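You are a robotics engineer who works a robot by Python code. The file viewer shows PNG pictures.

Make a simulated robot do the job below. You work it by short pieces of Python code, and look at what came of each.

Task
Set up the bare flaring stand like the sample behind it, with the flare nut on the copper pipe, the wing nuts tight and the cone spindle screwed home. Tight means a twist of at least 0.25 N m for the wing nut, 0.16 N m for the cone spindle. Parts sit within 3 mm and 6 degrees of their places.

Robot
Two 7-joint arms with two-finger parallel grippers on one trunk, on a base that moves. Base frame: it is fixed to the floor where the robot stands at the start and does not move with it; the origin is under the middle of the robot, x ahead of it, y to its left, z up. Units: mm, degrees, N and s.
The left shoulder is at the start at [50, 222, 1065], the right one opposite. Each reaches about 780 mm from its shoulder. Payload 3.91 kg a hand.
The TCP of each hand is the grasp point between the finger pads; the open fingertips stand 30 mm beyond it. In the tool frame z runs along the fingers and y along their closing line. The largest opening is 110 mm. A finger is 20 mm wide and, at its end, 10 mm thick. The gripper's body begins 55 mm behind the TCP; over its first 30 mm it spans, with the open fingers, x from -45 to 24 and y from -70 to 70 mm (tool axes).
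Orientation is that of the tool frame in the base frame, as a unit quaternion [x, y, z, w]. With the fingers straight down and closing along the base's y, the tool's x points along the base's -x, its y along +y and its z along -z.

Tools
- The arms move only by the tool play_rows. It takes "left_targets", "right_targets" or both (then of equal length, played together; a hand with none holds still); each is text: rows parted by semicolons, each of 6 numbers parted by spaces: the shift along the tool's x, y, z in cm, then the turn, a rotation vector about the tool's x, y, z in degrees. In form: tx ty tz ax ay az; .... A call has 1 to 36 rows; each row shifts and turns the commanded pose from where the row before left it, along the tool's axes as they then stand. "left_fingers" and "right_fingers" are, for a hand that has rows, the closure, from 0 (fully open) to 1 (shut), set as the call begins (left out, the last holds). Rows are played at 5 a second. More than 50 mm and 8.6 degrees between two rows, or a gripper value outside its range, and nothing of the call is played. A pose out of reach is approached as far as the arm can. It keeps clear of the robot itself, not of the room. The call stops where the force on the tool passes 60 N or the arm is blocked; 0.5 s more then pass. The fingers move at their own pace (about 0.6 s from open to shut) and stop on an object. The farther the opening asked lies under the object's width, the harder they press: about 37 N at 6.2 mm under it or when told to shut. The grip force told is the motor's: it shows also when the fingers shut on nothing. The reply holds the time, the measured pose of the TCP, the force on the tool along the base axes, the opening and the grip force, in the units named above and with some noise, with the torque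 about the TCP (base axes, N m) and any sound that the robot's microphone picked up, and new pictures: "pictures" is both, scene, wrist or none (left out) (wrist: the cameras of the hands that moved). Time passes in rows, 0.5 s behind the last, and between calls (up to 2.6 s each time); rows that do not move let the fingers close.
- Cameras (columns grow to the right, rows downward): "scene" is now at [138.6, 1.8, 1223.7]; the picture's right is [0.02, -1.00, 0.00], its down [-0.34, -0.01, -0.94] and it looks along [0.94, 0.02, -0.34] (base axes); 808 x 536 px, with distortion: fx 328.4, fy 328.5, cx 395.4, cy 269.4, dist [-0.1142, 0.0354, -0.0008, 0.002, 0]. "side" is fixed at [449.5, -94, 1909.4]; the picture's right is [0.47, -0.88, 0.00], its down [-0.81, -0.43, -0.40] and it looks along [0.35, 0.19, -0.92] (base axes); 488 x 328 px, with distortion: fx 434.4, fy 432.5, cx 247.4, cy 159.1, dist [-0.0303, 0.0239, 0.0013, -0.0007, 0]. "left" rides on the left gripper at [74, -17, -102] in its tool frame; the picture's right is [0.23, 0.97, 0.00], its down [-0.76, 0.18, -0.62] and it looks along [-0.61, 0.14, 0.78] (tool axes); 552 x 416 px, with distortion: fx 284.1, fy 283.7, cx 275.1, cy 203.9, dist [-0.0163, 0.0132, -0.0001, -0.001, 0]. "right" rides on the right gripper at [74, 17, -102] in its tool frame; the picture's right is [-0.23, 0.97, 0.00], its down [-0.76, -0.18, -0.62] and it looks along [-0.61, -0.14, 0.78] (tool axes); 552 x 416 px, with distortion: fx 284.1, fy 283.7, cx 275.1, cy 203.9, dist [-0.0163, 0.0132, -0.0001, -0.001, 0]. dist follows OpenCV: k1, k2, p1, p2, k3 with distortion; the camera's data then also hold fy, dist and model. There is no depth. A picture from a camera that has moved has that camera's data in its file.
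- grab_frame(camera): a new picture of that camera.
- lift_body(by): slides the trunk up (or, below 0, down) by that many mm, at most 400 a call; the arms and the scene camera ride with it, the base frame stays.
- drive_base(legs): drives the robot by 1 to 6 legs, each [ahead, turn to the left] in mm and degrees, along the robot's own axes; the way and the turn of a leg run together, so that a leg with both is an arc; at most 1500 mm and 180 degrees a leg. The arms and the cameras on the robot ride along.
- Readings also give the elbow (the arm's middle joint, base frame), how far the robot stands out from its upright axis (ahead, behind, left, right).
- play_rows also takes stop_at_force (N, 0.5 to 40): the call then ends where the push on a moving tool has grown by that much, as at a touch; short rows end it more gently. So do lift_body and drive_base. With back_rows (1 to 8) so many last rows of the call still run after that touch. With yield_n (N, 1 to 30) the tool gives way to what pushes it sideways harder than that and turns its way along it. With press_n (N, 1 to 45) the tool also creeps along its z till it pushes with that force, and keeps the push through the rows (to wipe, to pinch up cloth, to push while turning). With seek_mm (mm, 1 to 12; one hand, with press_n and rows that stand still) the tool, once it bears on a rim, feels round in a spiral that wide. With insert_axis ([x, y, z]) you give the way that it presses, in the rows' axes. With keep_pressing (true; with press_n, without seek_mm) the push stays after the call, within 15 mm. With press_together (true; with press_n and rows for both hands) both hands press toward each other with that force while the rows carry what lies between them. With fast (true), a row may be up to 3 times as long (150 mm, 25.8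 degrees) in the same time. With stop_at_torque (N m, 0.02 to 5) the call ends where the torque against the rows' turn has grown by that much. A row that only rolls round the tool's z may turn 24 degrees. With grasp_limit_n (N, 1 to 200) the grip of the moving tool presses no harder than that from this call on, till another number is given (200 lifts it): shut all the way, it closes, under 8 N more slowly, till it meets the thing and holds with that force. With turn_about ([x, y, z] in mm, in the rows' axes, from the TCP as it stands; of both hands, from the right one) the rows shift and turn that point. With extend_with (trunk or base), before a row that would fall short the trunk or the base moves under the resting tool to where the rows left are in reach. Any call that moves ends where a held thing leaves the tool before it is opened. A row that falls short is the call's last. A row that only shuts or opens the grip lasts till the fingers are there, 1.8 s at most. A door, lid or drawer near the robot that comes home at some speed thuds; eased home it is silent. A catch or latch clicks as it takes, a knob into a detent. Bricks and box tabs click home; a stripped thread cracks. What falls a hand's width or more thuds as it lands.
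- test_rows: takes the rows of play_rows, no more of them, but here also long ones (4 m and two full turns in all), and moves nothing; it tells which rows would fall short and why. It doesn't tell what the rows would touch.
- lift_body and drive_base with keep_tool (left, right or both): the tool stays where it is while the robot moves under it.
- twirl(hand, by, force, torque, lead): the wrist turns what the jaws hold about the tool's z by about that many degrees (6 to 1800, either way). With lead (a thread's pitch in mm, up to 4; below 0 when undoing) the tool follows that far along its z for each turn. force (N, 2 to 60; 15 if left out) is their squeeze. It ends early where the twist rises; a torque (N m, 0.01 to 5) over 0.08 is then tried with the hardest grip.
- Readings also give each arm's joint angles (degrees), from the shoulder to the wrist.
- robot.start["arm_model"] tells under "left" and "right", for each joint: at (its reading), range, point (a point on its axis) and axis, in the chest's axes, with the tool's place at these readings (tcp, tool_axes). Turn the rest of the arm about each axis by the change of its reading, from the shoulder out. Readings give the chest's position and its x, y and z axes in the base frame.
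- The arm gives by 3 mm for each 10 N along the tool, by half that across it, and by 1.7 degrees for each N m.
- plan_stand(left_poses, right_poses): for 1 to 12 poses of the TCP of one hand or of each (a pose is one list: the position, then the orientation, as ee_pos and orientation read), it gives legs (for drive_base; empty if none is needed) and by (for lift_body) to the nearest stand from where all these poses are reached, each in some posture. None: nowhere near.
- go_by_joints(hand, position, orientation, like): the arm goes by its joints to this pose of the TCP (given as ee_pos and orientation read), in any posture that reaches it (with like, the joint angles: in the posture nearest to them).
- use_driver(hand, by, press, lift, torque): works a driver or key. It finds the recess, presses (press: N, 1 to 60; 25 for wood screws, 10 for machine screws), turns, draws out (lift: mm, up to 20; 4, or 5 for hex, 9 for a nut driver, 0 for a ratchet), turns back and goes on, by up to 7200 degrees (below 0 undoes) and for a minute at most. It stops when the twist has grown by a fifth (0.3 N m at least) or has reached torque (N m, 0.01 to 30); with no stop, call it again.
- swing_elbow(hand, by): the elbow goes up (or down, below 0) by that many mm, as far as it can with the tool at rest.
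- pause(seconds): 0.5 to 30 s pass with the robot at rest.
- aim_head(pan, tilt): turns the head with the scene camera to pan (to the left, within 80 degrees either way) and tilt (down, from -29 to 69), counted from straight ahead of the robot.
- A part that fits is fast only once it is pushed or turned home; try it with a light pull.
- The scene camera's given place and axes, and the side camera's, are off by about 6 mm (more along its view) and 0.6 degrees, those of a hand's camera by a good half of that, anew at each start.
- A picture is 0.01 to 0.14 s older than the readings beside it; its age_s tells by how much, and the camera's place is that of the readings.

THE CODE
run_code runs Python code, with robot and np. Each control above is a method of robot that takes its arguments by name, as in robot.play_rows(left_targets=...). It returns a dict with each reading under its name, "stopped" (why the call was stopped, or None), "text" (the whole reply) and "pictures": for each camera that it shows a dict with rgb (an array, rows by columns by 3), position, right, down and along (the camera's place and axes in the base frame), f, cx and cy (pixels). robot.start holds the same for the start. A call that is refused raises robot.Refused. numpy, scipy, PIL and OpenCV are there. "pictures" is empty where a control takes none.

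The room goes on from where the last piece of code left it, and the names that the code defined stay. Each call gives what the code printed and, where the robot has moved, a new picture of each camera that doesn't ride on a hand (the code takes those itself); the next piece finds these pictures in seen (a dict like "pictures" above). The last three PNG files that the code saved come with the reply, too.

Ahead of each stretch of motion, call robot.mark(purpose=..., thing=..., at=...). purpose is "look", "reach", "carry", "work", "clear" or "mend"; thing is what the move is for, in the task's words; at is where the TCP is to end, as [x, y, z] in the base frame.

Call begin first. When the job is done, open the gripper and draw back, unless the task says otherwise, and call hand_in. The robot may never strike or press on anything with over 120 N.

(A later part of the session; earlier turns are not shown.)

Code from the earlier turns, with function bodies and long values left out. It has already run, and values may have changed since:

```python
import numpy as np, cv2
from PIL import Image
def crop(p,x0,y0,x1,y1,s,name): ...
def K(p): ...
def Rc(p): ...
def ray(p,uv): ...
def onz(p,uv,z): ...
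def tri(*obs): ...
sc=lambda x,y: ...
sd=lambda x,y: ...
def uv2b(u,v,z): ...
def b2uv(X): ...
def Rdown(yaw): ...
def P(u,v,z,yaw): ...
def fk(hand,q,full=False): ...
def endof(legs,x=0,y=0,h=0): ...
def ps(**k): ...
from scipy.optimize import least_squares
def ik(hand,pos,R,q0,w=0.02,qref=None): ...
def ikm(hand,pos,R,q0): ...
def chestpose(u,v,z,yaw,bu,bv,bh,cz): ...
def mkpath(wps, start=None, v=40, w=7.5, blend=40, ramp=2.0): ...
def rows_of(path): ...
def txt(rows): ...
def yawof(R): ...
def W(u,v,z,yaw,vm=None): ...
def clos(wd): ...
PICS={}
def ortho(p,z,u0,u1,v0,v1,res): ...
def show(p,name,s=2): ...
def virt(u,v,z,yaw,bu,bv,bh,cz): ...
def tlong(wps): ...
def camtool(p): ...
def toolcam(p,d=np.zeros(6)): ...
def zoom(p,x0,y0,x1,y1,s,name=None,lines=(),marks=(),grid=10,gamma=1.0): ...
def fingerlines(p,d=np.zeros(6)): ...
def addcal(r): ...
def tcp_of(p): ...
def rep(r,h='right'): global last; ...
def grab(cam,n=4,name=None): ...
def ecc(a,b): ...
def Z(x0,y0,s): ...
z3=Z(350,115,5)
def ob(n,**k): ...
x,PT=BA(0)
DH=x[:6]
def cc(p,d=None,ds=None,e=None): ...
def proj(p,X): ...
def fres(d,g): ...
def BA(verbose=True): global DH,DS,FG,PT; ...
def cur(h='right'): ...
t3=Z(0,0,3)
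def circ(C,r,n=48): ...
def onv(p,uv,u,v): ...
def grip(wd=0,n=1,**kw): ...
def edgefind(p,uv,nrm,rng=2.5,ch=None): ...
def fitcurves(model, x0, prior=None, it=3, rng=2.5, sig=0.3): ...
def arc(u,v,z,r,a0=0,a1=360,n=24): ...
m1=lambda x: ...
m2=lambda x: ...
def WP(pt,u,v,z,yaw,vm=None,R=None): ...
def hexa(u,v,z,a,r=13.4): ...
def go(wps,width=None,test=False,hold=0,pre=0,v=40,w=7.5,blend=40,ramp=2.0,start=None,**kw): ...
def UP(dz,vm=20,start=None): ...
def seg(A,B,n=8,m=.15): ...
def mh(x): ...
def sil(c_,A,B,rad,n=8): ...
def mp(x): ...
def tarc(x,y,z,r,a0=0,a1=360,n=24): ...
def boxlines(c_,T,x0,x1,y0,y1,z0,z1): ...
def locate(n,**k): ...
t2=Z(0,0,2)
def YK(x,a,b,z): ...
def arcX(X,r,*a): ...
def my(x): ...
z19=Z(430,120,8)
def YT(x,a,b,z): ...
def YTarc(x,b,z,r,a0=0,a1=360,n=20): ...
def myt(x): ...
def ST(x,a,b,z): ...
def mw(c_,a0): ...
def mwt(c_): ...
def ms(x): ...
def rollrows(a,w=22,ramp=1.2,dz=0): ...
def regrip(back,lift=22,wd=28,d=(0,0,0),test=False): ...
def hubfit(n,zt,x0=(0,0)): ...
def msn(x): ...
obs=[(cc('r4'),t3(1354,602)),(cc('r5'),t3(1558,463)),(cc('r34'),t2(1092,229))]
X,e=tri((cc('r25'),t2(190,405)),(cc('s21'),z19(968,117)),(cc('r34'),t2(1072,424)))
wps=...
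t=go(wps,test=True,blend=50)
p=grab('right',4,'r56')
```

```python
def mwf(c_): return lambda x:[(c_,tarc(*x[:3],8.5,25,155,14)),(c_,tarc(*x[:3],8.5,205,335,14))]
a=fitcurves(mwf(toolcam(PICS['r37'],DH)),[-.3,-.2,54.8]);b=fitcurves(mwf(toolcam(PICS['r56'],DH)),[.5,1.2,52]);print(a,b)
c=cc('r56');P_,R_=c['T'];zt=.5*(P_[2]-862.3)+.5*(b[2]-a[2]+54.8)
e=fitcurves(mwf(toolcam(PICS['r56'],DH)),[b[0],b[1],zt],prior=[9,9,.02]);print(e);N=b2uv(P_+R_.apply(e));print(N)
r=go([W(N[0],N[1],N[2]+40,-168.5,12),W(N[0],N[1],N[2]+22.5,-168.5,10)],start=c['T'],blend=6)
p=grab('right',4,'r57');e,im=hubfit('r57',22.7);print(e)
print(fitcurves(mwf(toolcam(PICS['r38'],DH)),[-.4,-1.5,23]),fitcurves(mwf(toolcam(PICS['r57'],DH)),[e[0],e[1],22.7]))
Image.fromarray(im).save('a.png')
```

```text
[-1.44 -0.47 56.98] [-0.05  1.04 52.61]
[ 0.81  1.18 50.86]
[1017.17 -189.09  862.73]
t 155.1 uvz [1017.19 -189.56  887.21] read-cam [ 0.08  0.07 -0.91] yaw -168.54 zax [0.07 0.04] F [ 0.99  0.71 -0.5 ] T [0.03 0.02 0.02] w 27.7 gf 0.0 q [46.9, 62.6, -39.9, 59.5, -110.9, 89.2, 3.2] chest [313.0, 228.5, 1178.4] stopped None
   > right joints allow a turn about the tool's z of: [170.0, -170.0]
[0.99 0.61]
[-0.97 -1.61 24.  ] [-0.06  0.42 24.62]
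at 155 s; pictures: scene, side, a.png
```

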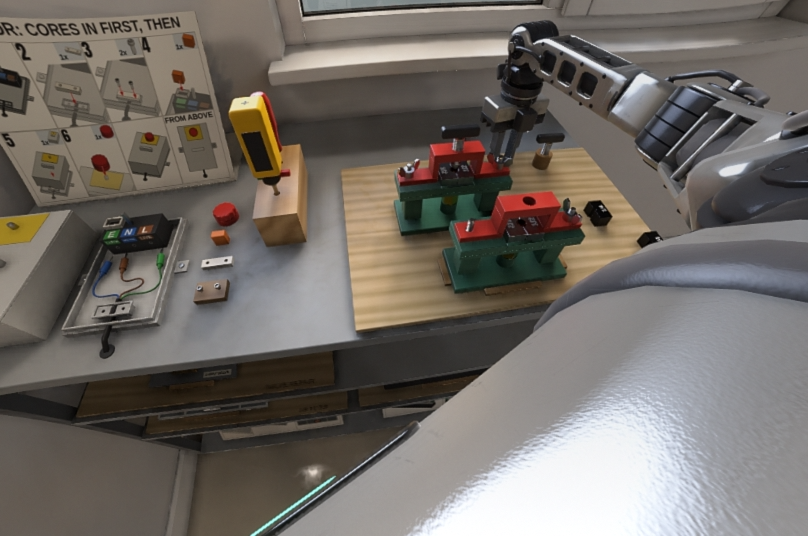

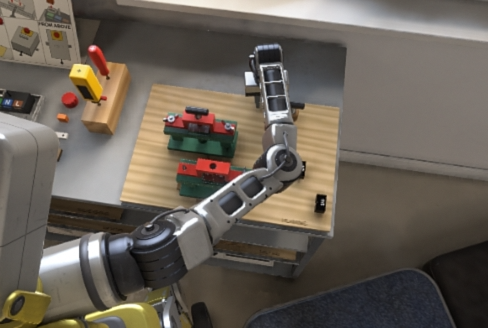

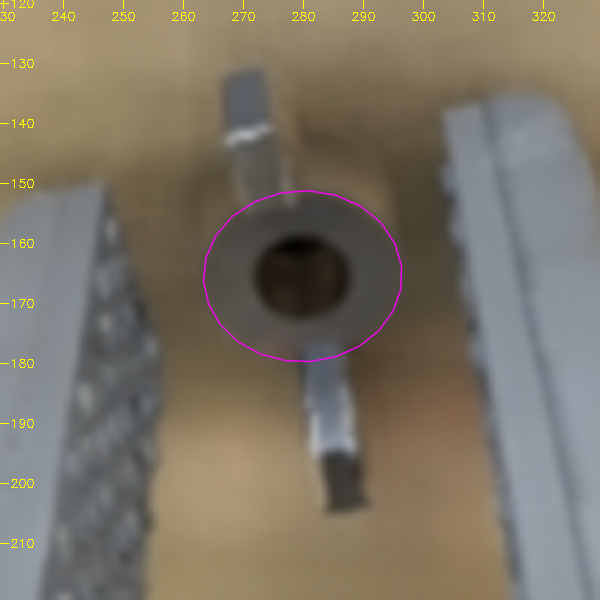

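```python
r=rep(robot.play_rows(right_targets="0.03 0.04 0.12 0 0 0",right_fingers=1));grab('right',3,'r58')
assert 14<r['right_grip_width']<19
robot.mark(purpose="carry",thing="second wing nut",at=list(uv2b(758.8,-25.9,985)))
p0=b2uv(cur()[0])
wps=[W(p0[0],p0[1],930,-168.5,25),W(p0[0]-15,p0[1]+5,1072,-100),W(758.8,-25.9,1072,55),W(758.8,-25.9,1010,67,15)]
t=go(wps,test=True,blend=35,w=13);assert 'every row' in t['text']
r=go(wps,blend=35,w=13,fast=True)
p=grab('right',4,'r59');zoom(p,150,30,410,260,6,'a.png');grab('scene',6,'s27');zoom(PICS['s27'],400,100,590,270,7,'b.png',gamma=.8);
```

```text
t 155.7 uvz [1017.07 -189.84  886.98] read-cam [ 0.1   0.07 -0.88] yaw -168.52 zax [0.16 0.13] F [-0.62  0.64  1.3 ] T [ 0.03  0.01 -0.01] w 15.6 gf 37.4 q [46.8, 62.6, -39.9, 59.5, -110.9, 89.1, 3.1] chest [312.8, 228.7, 1178.5] stopped None
   > right joints allow a turn about the tool's z of: [170.0, -170.0]
25 every row is in reach
t 161.1 uvz [ 759.55  -27.6  1010.31] read-cam [ 0.33  0.28 -0.31] yaw -293.04 zax [-0.31 -0.5 ] F [-0.98 -0.08 -0.7 ] T [ 0.06  0.02 -0.01] w 15.6 gf 36.6 q [52.0, 80.9, -44.4, 137.0, -87.7, 99.9, -167.0] chest [313.0, 228.5, 1178.6] stopped None
   > right joints allow a turn about the tool's z of: [330.0, 0.0]
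at 161 s; pictures: scene, side, a.png, b.png
```

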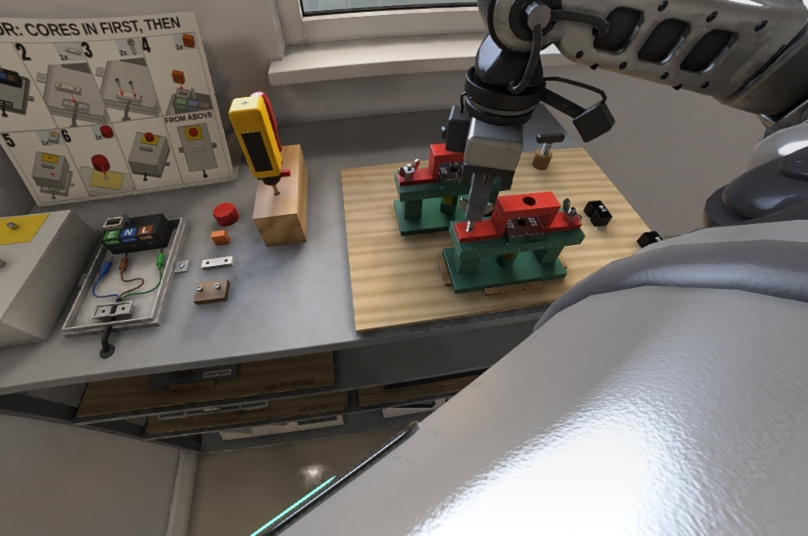

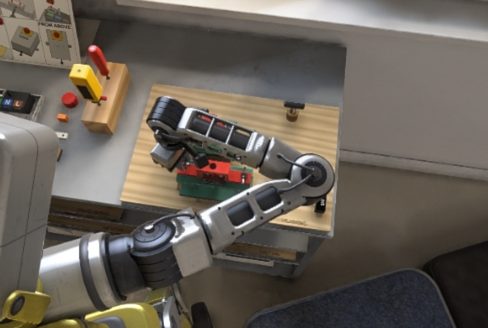

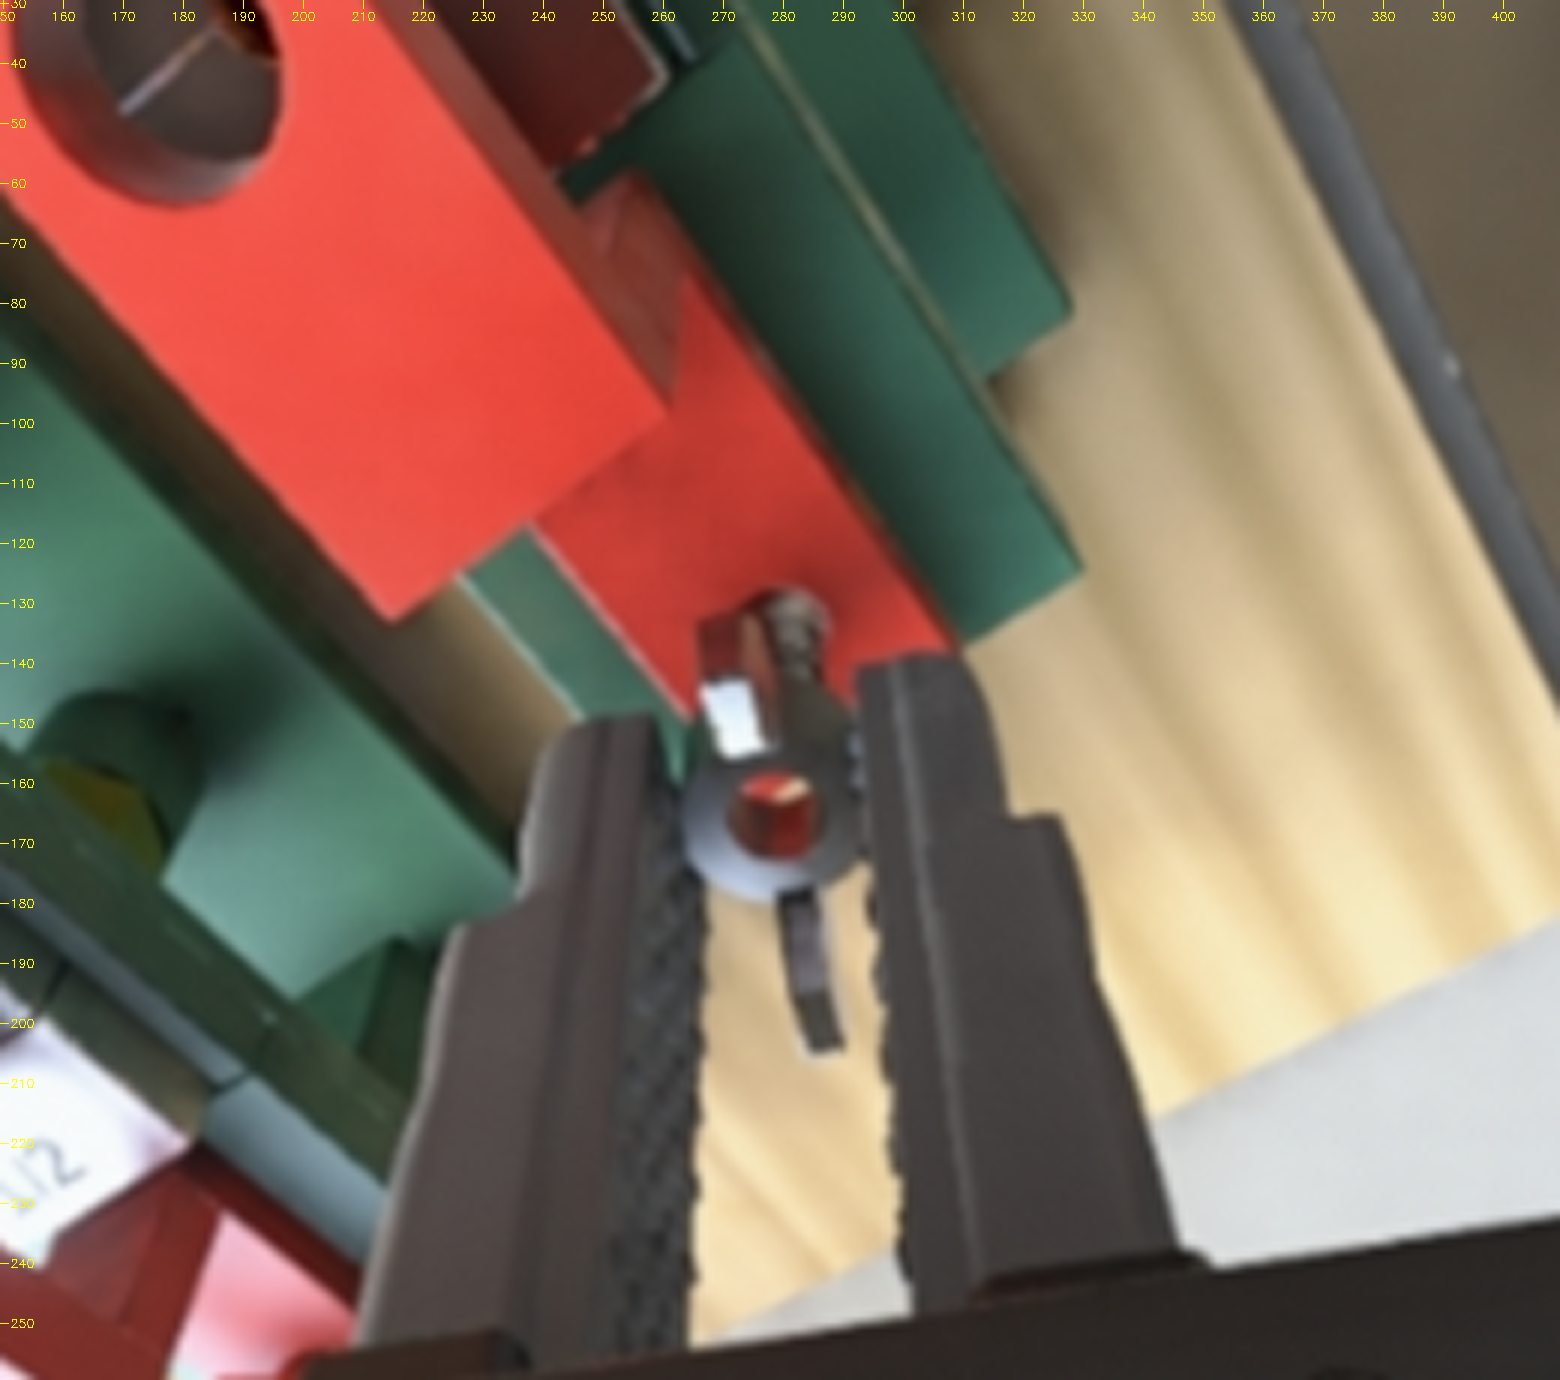

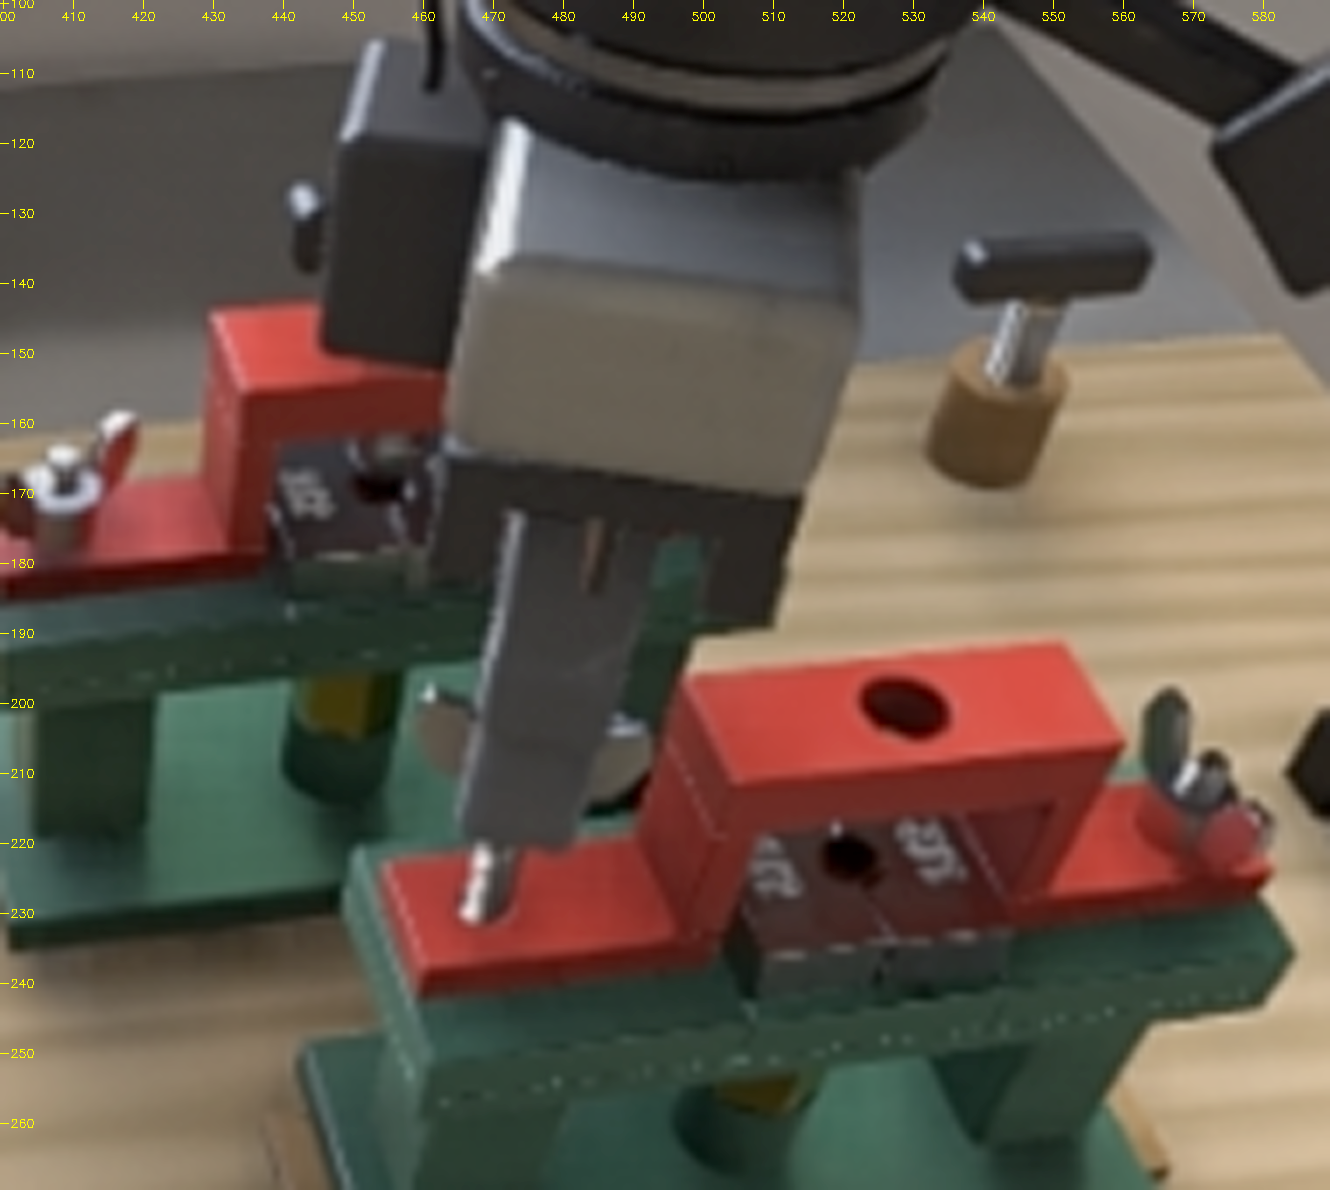

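```python
z59=Z(150,30,6)
PT['sdFL']=tri((cc('r5'),t3(1250,62)),(cc('s3'),z3(457,327)))[0]
c=locate('r59',tFL=z59(1087,571),sdFL=z59(196,1141));P_,R_=c['T']
for nm,uv in [('YFL',(672,412)),('YBL',(391,627))]: print(nm,b2uv(onz(c,z59(*uv),987.5)))
xh=fitcurves(lambda x:[(c,arc(x[0],x[1],987.3,x[2]))],[759,-97.8,8.6],rng=4);print('yoke hole',xh,fitcurves.info)
xb=fitcurves(lambda x:[(c,arc(x[0],x[1],946.3,3.8,160,290,10))],[758.8,-25.9]);print('stud base',xb,fitcurves.info)
print(fitcurves(lambda x:[(cc('r40'),arc(x[0],x[1],946.3,3.8,117,247,10))],[758.5,-170]))
e,im=hubfit('r58',23.8);print(e)
zoom(c,250,110,310,170,14,'a.png',[proj(c,arc(758.75,-25.9,946.3,3.8))],gamma=.7);
```

```text
r59 corr [0.64 1.85 0.02] res [-0.34 -0.14  0.49  0.39] [ 760.19  -25.75 1010.33]
YFL [745.71 -59.34 987.5 ]
YBL [774.09 -59.14 987.5 ]
yoke hole [759.72 -97.34   8.68] (0.15, [0.96])
stud base [758.57 -25.91] (0.48, [0.9])
[ 757.87 -170.28]
[0.34 0.03]
at 161 s; pictures: a.png
```

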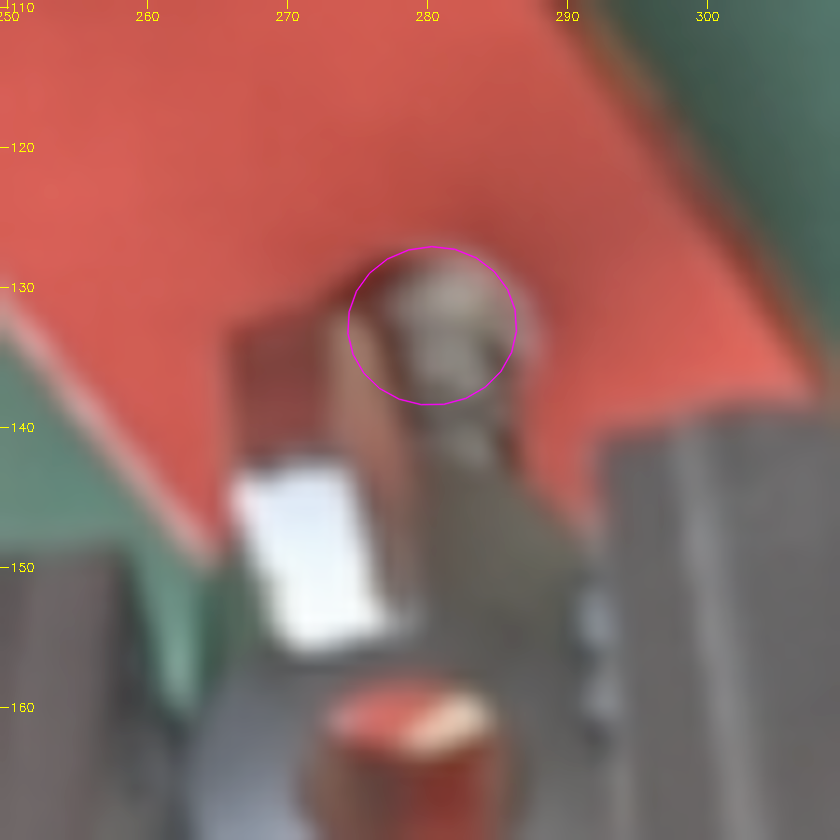

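```python
wT=np.array([0.45,0,34.9])
r=go([WP(wT,758.55,-25.8,969,67,3),WP(wT,758.55,-25.8,947,67,3)],start=c['T'],stop_at_force=3.5,ramp=1,blend=1.5)
p=grab('right',4,'r60');zoom(p,230,120,330,220,7,'a.png');
```

```text
t 163.6 uvz [759.16 -27.38 986.86] read-cam [-0.2  -0.15  0.14] yaw -293.06 zax [-0.22  0.01] F [ 0.5  -0.39  1.4 ] T [-0.04 -0.05 -0.02] w 15.6 gf 36.8 q [48.3, 82.0, -46.6, 137.6, -92.0, 95.2, -167.5] chest [312.9, 228.5, 1178.6] stopped stopped in row 10 (right hand): the force on the tool changed by as much as was asked; the commanded pose now lies on the row's line, as far along as the tool got
   > right joints allow a turn about the tool's z of: [340.0, 0.0]
   > stopped in row 10 (right hand): the force on the tool changed by as much as was asked; the commanded pose now lies on the row's line, as far along as the tool got
at 164 s; pictures: scene, side, a.png
```

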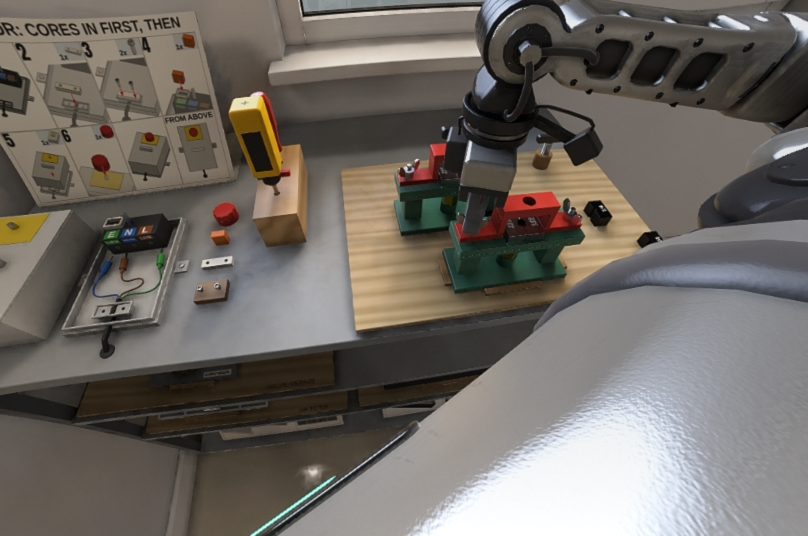

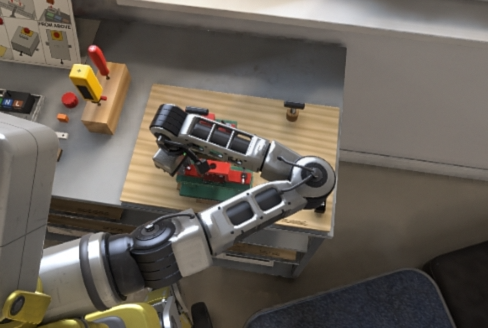

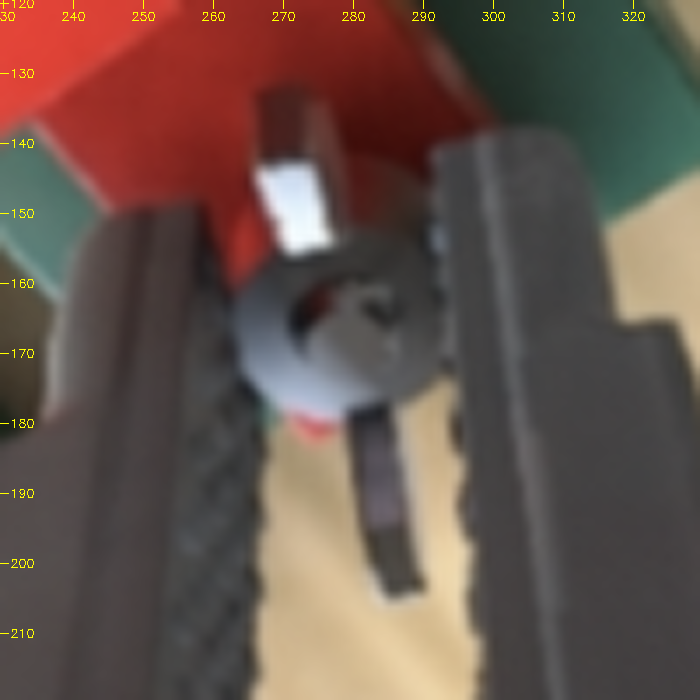

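```python
robot.mark(purpose="work",thing="second wing nut",at=list(uv2b(758.6,-25.9,980)))
r=rep(robot.play_rows(right_targets=txt(rollrows(335,22)),press_n=4,stop_at_torque=0.2))
p=grab('right',4,'r61');zoom(p,230,120,330,220,7,'a.png');
```

```text
t 167.8 uvz [758.67 -26.29 985.37] read-cam [ 0.68 -0.74  0.13] yaw -267.92 zax [0.25 0.05] F [ 1.67 -2.49  2.4 ] T [-0.14  0.04  0.06] w 15.6 gf 37.5 q [41.7, 80.9, -39.9, 137.9, -93.1, 96.5, 167.6] chest [313.2, 228.4, 1178.6] stopped None
   > right joints allow a turn about the tool's z of: [0.0, -340.0]
at 168 s; pictures: scene, side, a.png
```

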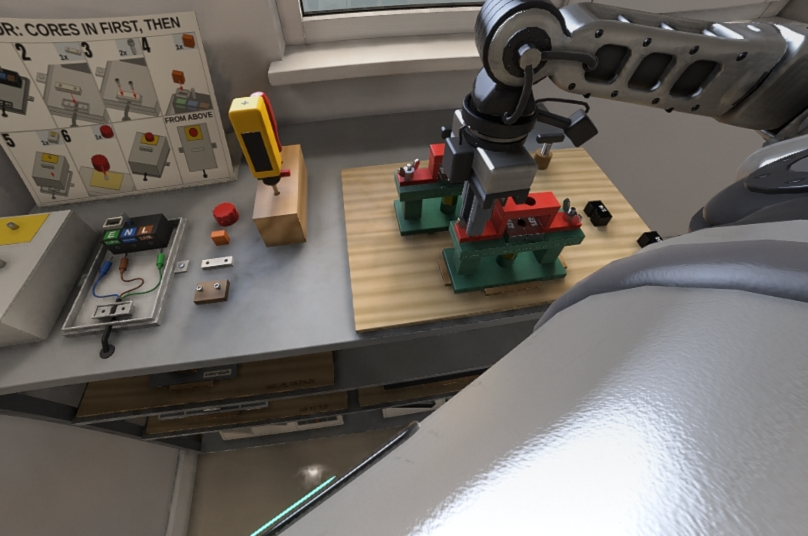

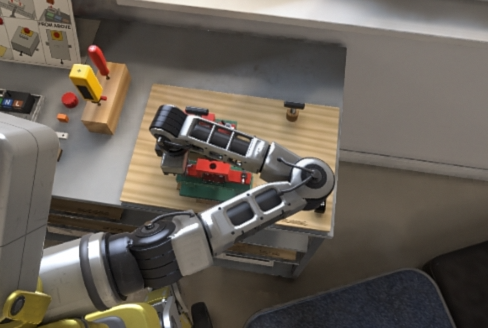

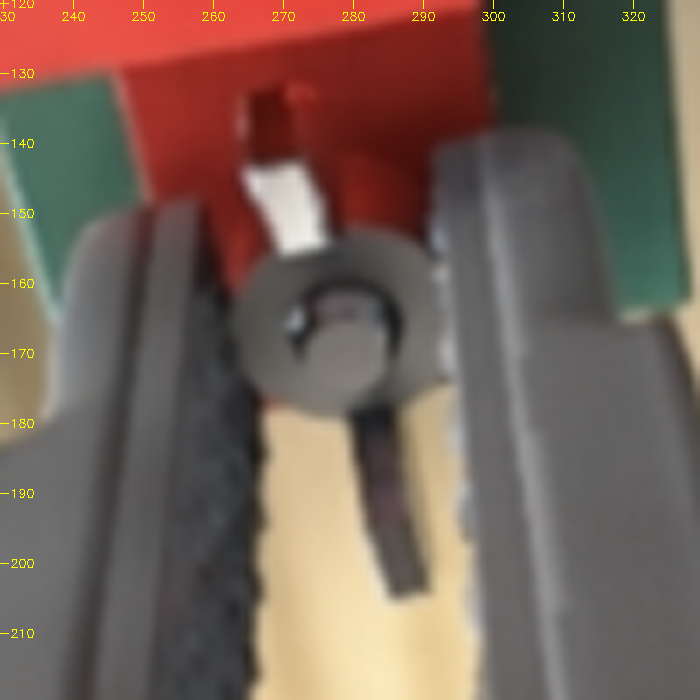

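```python
def stroke(back,fwd,name,zt=22.2,dz=1.0,w=22,tq=0.2,rows=None):
    r=regrip(back,d=(0,0,dz));assert r['stopped'] is None
    grab('right',4,name+'a');e,im=hubfit(name+'a',zt);print(e)
    assert np.abs(e).max()<2.5
    r=rep(robot.play_rows(right_targets=txt([[e[0]/10*.7,e[1]/10*.8,0,0,0,0]]),right_fingers=1))
    r=rep(robot.play_rows(right_targets=txt(rollrows(fwd,w) if rows is None else rows),press_n=3,stop_at_torque=tq))
    p=grab('right',4,name+'b');return r,np.hstack([im,zoom(p,230,120,330,220,6)])
r,im1=stroke(335,335,'L2',zt=23,dz=.5)
assert r['stopped'] is None
r,im2=stroke(228,228,'L3',zt=22.7,dz=.8)
Image.fromarray(np.vstack([im1,im2])).save('a.png')
```

```text
t 172.3 uvz [757.21 -26.52 983.81] read-cam [ 0.12  0.4  -0.71] yaw -292.57 zax [-0.    0.19] F [0.55 0.97 0.5 ] T [-0.    0.02 -0.01] w 27.6 gf 0.1 q [39.2, 80.7, -37.5, 138.1, -93.3, 96.5, -167.8] chest [313.0, 228.6, 1179.1] stopped None
   > right joints allow a turn about the tool's z of: [340.0, 0.0]
[ 0.32 -1.85]
t 172.8 uvz [759.34 -26.39 984.44] read-cam [-0.42  0.57  0.36] yaw -292.39 zax [0.04 0.24] F [ 0.22 -0.29 -0.1 ] T [-0.03 -0.02  0.05] w 15.0 gf 37.0 q [39.2, 80.7, -37.6, 137.8, -93.4, 96.4, -168.2] chest [312.8, 228.6, 1179.0] stopped None
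   > right joints allow a turn about the tool's z of: [340.0, 0.0]
t 176.8 uvz [757.71 -27.02 983.65] read-cam [ 0.03 -0.08 -0.25] yaw -267.86 zax [0.15 0.21] F [0.74 0.91 2.9 ] T [0.03 0.02 0.05] w 14.9 gf 36.6 q [33.7, 79.6, -31.9, 137.9, -94.3, 97.7, 167.1] chest [312.8, 228.6, 1179.1] stopped None
   > right joints allow a turn about the tool's z of: [0.0, -330.0]
t 180.5 uvz [758.84 -27.55 982.13] read-cam [-0.39 -0.86 -0.33] yaw -39.80 zax [0.01 0.  ] F [-0.35 -0.09 -0.4 ] T [-0.01 -0.01  0.02] w 27.9 gf 0.0 q [33.0, 79.5, -31.1, 137.9, -94.1, 98.1, -61.1] chest [313.0, 228.5, 1179.0] stopped None
   > right joints allow a turn about the tool's z of: [230.0, -110.0]
[0.79 1.22]
t 181.1 uvz [759.22 -26.41 982.69] read-cam [-0.02 -0.14  0.71] yaw -39.81 zax [-0.08 -0.04] F [-1.48 -2.13  0.1 ] T [-0.05 -0.02 -0.01] w 14.8 gf 36.4 q [33.4, 78.7, -31.2, 137.6, -94.3, 98.8, -60.9] chest [312.8, 228.3, 1179.1] stopped None
   > right joints allow a turn about the tool's z of: [230.0, -110.0]
t 184.0 uvz [758.31 -25.2  981.7 ] read-cam [ 0.11 -0.24 -0.2 ] yaw -267.70 zax [ 0.17 -0.11] F [-0.94 -3.91  3.2 ] T [-0.    0.05  0.01] w 14.8 gf 37.1 q [29.7, 77.4, -27.2, 137.8, -95.3, 100.2, 167.1] chest [312.9, 228.2, 1179.1] stopped None
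   > right joints allow a turn about the tool's z of: [0.0, -330.0]
at 184 s; pictures: scene, side, a.png
```

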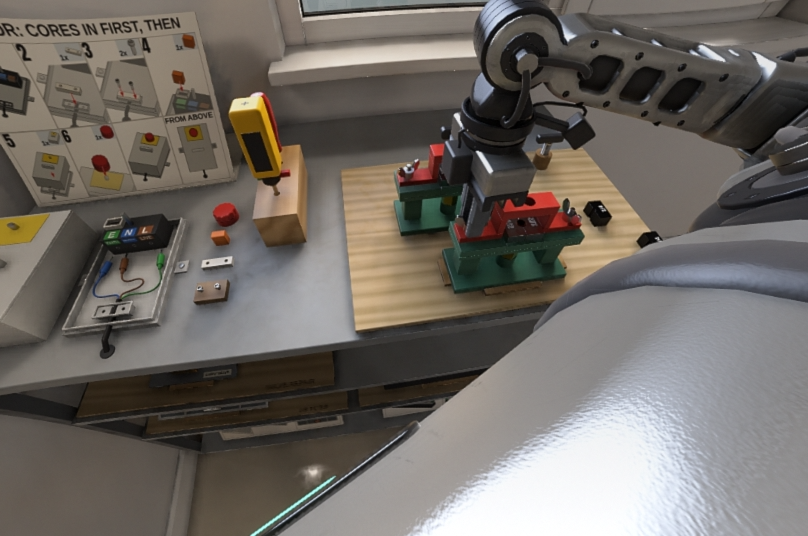

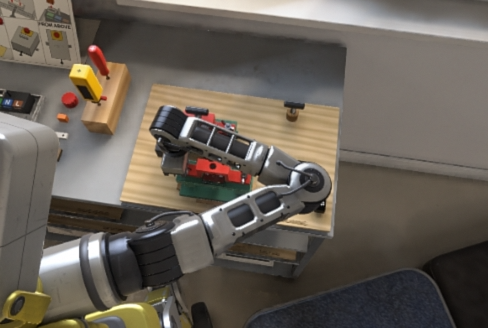

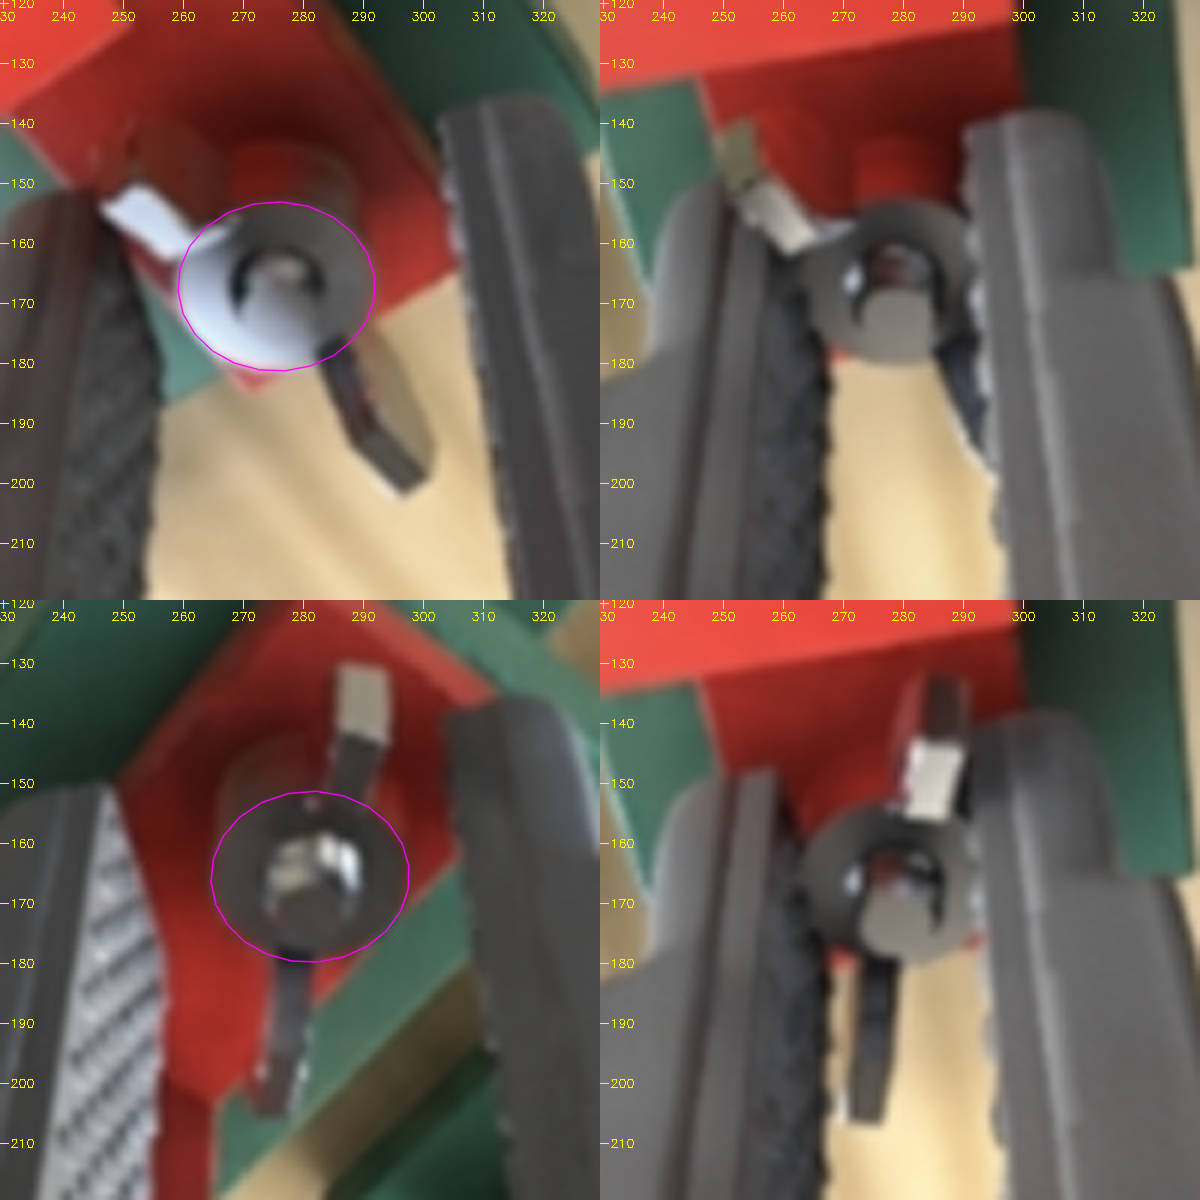

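```python
r,im1=stroke(335,335,'L4',zt=22.7,dz=.8)
Image.fromarray(im1).save('a.png')
```

```text
t 188.6 uvz [759.78 -26.57 980.88] read-cam [-0.3   0.23  0.32] yaw -292.53 zax [-0.09  0.13] F [-0.02  0.54  0.1 ] T [0.   0.   0.01] w 27.9 gf 0.0 q [30.7, 78.3, -28.8, 137.5, -94.8, 98.9, -168.6] chest [313.0, 228.5, 1179.1] stopped None
   > right joints allow a turn about the tool's z of: [340.0, 0.0]
[-0.07  0.03]
t 189.2 uvz [759.53 -26.46 980.99] read-cam [-0.33  0.23  0.31] yaw -292.52 zax [-0.16  0.16] F [-1.55 -0.2  -0.3 ] T [0.04 0.03 0.04] w 15.8 gf 37.0 q [30.7, 78.3, -28.8, 137.5, -94.8, 98.9, -168.6] chest [312.9, 228.5, 1179.0] stopped None
   > right joints allow a turn about the tool's z of: [340.0, 0.0]
t 193.2 uvz [758.94 -25.58 980.26] read-cam [-0.01 -0.24 -0.46] yaw -267.74 zax [0.07 0.43] F [0.83 0.87 3.6 ] T [-0.05  0.01  0.  ] w 15.8 gf 37.1 q [24.5, 76.2, -22.0, 137.8, -96.2, 101.1, 166.4] chest [312.8, 228.6, 1179.1] stopped None
   > right joints allow a turn about the tool's z of: [0.0, -330.0]
at 193 s; pictures: scene, side, a.png
```

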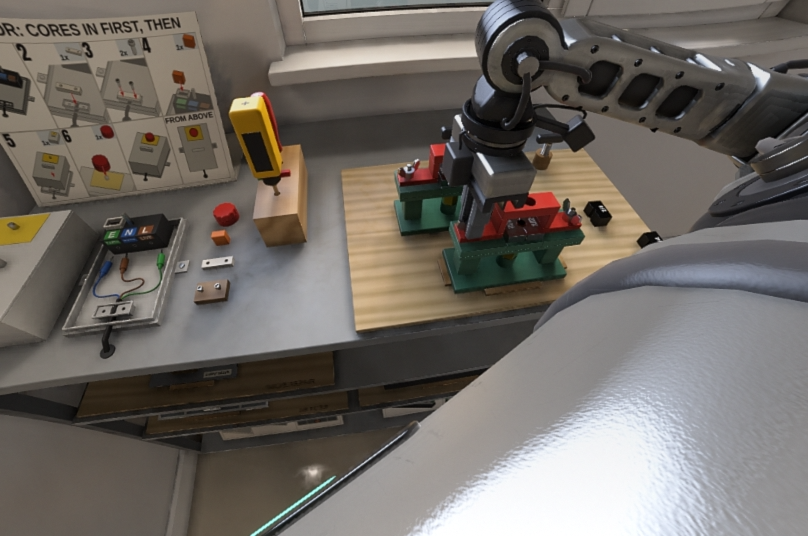

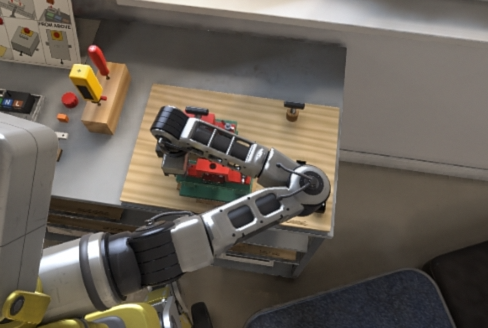

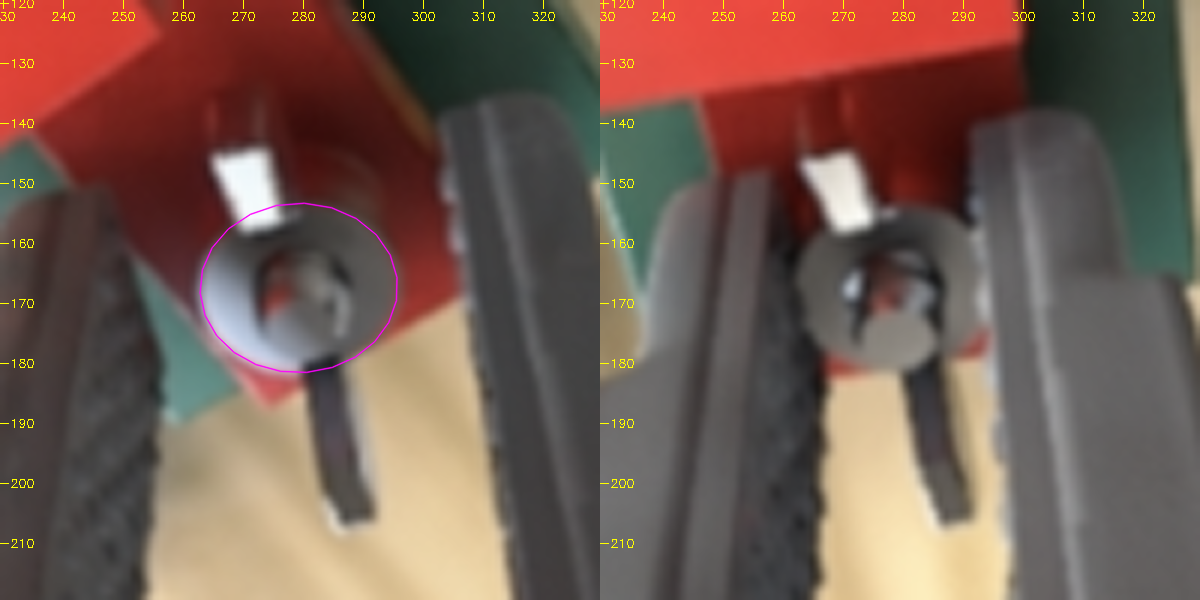

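```python
rows=[[0,0,0,0,0,a] for a in [12,21,21,21,21,21,20,16,12,8]+[5.5]*26]
r,im1=stroke(335,0,'L5',zt=22.5,dz=1.2,tq=0.32,rows=rows)
Image.fromarray(im1).save('a.png')
```

```text
t 197.9 uvz [758.26 -24.37 979.32] read-cam [-0.39  0.08  0.08] yaw -292.60 zax [0.03 0.37] F [0.23 0.34 1.1 ] T [-0.02  0.02  0.02] w 27.6 gf 0.1 q [30.3, 78.1, -28.6, 137.7, -95.3, 98.7, -168.4] chest [313.0, 228.6, 1178.9] stopped None
   > right joints allow a turn about the tool's z of: [340.0, 0.0]
[ 0.92 -0.55]
t 198.4 uvz [758.41 -24.37 979.56] read-cam [-0.42  0.14  0.04] yaw -292.49 zax [0.09 0.4 ] F [0.21 1.52 0.4 ] T [ 0.07 -0.07  0.04] w 15.0 gf 36.7 q [30.1, 78.4, -28.5, 137.7, -95.3, 98.4, -168.5] chest [312.9, 229.0, 1178.9] stopped None
   > right joints allow a turn about the tool's z of: [340.0, 0.0]
t 203.7 uvz [757.48 -26.82 979.3 ] read-cam [ 0.03 -0.31  0.  ] yaw -160.54 zax [-0.23  0.06] F [-0.35 -0.09  1.2 ] T [0.03 0.03 0.03] w 15.0 gf 36.7 q [26.5, 76.8, -24.4, 137.8, -95.7, 100.6, 59.4] chest [313.0, 228.6, 1178.8] stopped stopped in row 21 (right hand): the torque grew by the amount asked; the commanded pose is now the measured one
   > right joints allow a turn about the tool's z of: [110.0, -230.0]
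   > stopped in row 21 (right hand): the torque grew by the amount asked; the commanded pose is now the measured one
at 204 s; pictures: scene, side, a.png
```

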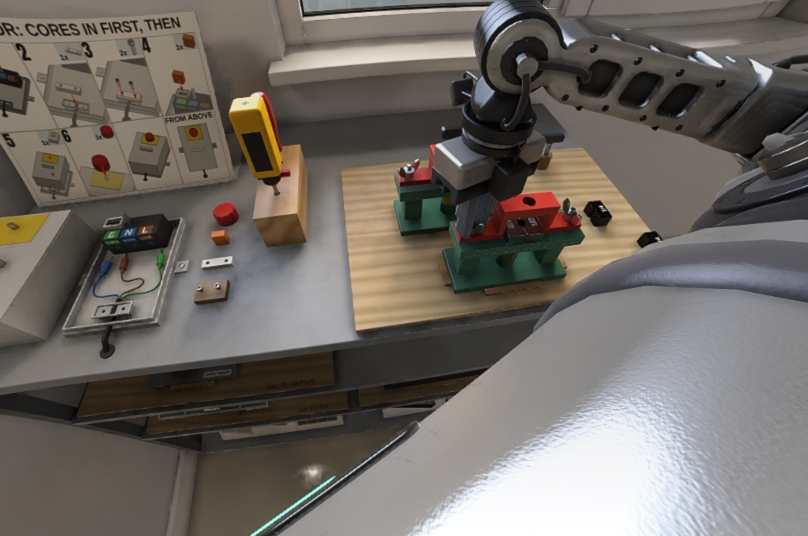

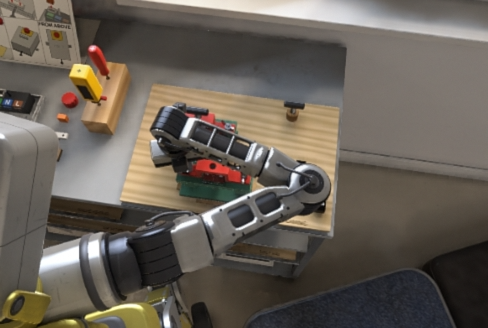

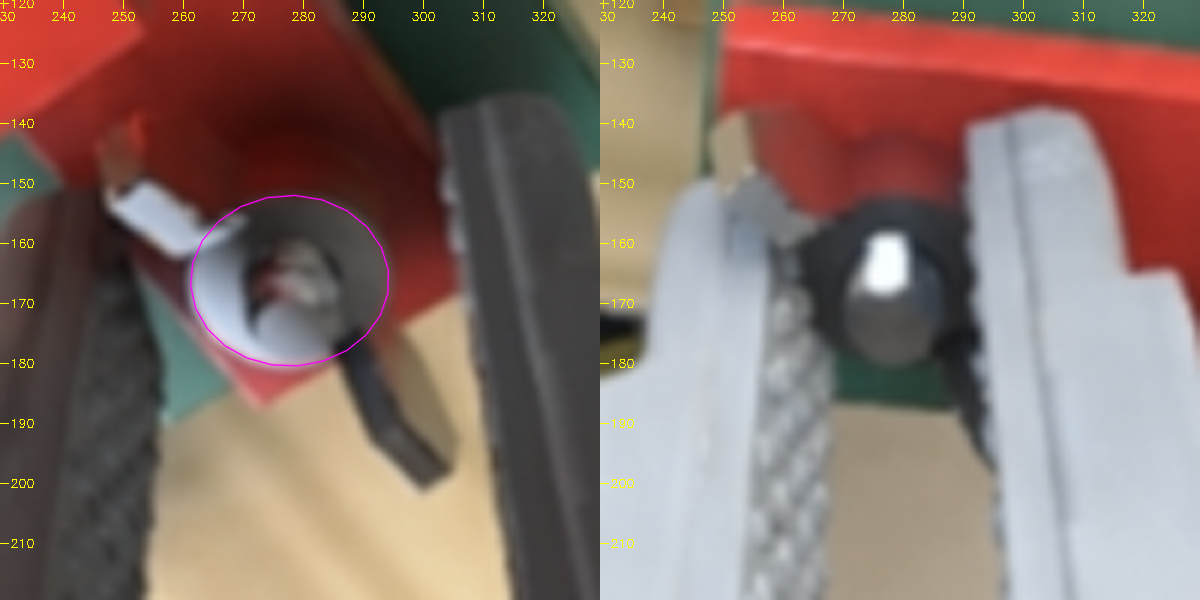

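```python
r=rep(robot.play_rows(right_targets=txt([[0,0,0,0,0,1.1]]*5),stop_at_torque=0.55))
def TB(x,a,b,z): return ST(x,a,b,z)
def hull(c_,x):
    L,Wd,H,ch=x[4:8];pts=[]
    for sa in (-1,1):
        for sb in (-1,1):
            for sz in (-1,1):
                pts+=[TB(x,sa*Wd,sb*(L-ch),sz*(H-ch)),TB(x,sa*(Wd-ch),sb*L,sz*(H-ch)),TB(x,sa*(Wd-ch),sb*(L-ch),sz*H)]
    return proj(c_,pts)
def darkoutline(c_,x,thr):
    uv=hull(c_,x);m=np.zeros(c_['rgb'].shape[:2],np.uint8);cv2.fillConvexPoly(m,cv2.convexHull(uv.astype(np.float32)).astype(np.int32),1);m=cv2.dilate(m,np.ones((11,11)))
    im=cv2.resize(c_['rgb'],None,fx=4,fy=4,interpolation=cv2.INTER_CUBIC);M=cv2.resize(m,None,fx=4,fy=4)
    d=((im[...,0]<thr)&(M>0)).astype(np.uint8);d=cv2.morphologyEx(d,cv2.MORPH_OPEN,cv2.getStructuringElement(cv2.MORPH_ELLIPSE,(17,17)))
    cs,_=cv2.findContours(d,cv2.RETR_EXTERNAL,cv2.CHAIN_APPROX_NONE);C=max(cs,key=cv2.contourArea)[:,0];return (C+.5)/4-.5
DIRS=np.c_[np.cos(np.radians(np.arange(0,360,10))),np.sin(np.radians(np.arange(0,360,10)))]
x0=np.array([994.8,-268.5,912,0,26,7,7,3.])
V=[(cc(n),darkoutline(cc(n),x0,t)) for n,t in [('r25',105),('r34',110)]]
xT=least_squares(lambda x:np.concatenate([(hull(c_,x)@DIRS.T).max(0)-(C@DIRS.T).max(0) for c_,C in V]),x0,loss='soft_l1',f_scale=.4).x;print(xT)
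def hl(c_,x):
    H=cv2.convexHull(hull(c_,x).astype(np.float32))[:,0];return np.r_[H,H[:1]]
zoom(V[0][0],20,100,190,240,7,'a.png',[hl(V[0][0],xT)]);zoom(V[1][0],470,160,552,240,8,'b.png',[hl(V[1][0],xT)]);zoom(cc('r7'),430,60,552,225,5,'c.png',[hl(cc('r7'),xT)]);
```

```text
t 205.7 uvz [757.66 -26.22 979.57] read-cam [-0.02 -0.85 -0.27] yaw -164.93 zax [-0.26  0.09] F [0.39 0.5  0.1 ] T [ 0.05 -0.02  0.43] w 15.1 gf 36.8 q [26.4, 76.8, -24.3, 137.7, -95.7, 100.5, 63.8] chest [313.0, 228.5, 1178.9] stopped None
   > right joints allow a turn about the tool's z of: [110.0, -230.0]
[ 993.79 -269.85  914.52    1.01   26.92    7.06    6.92    2.11]
at 206 s; pictures: scene, side, a.png, b.png, c.png
```

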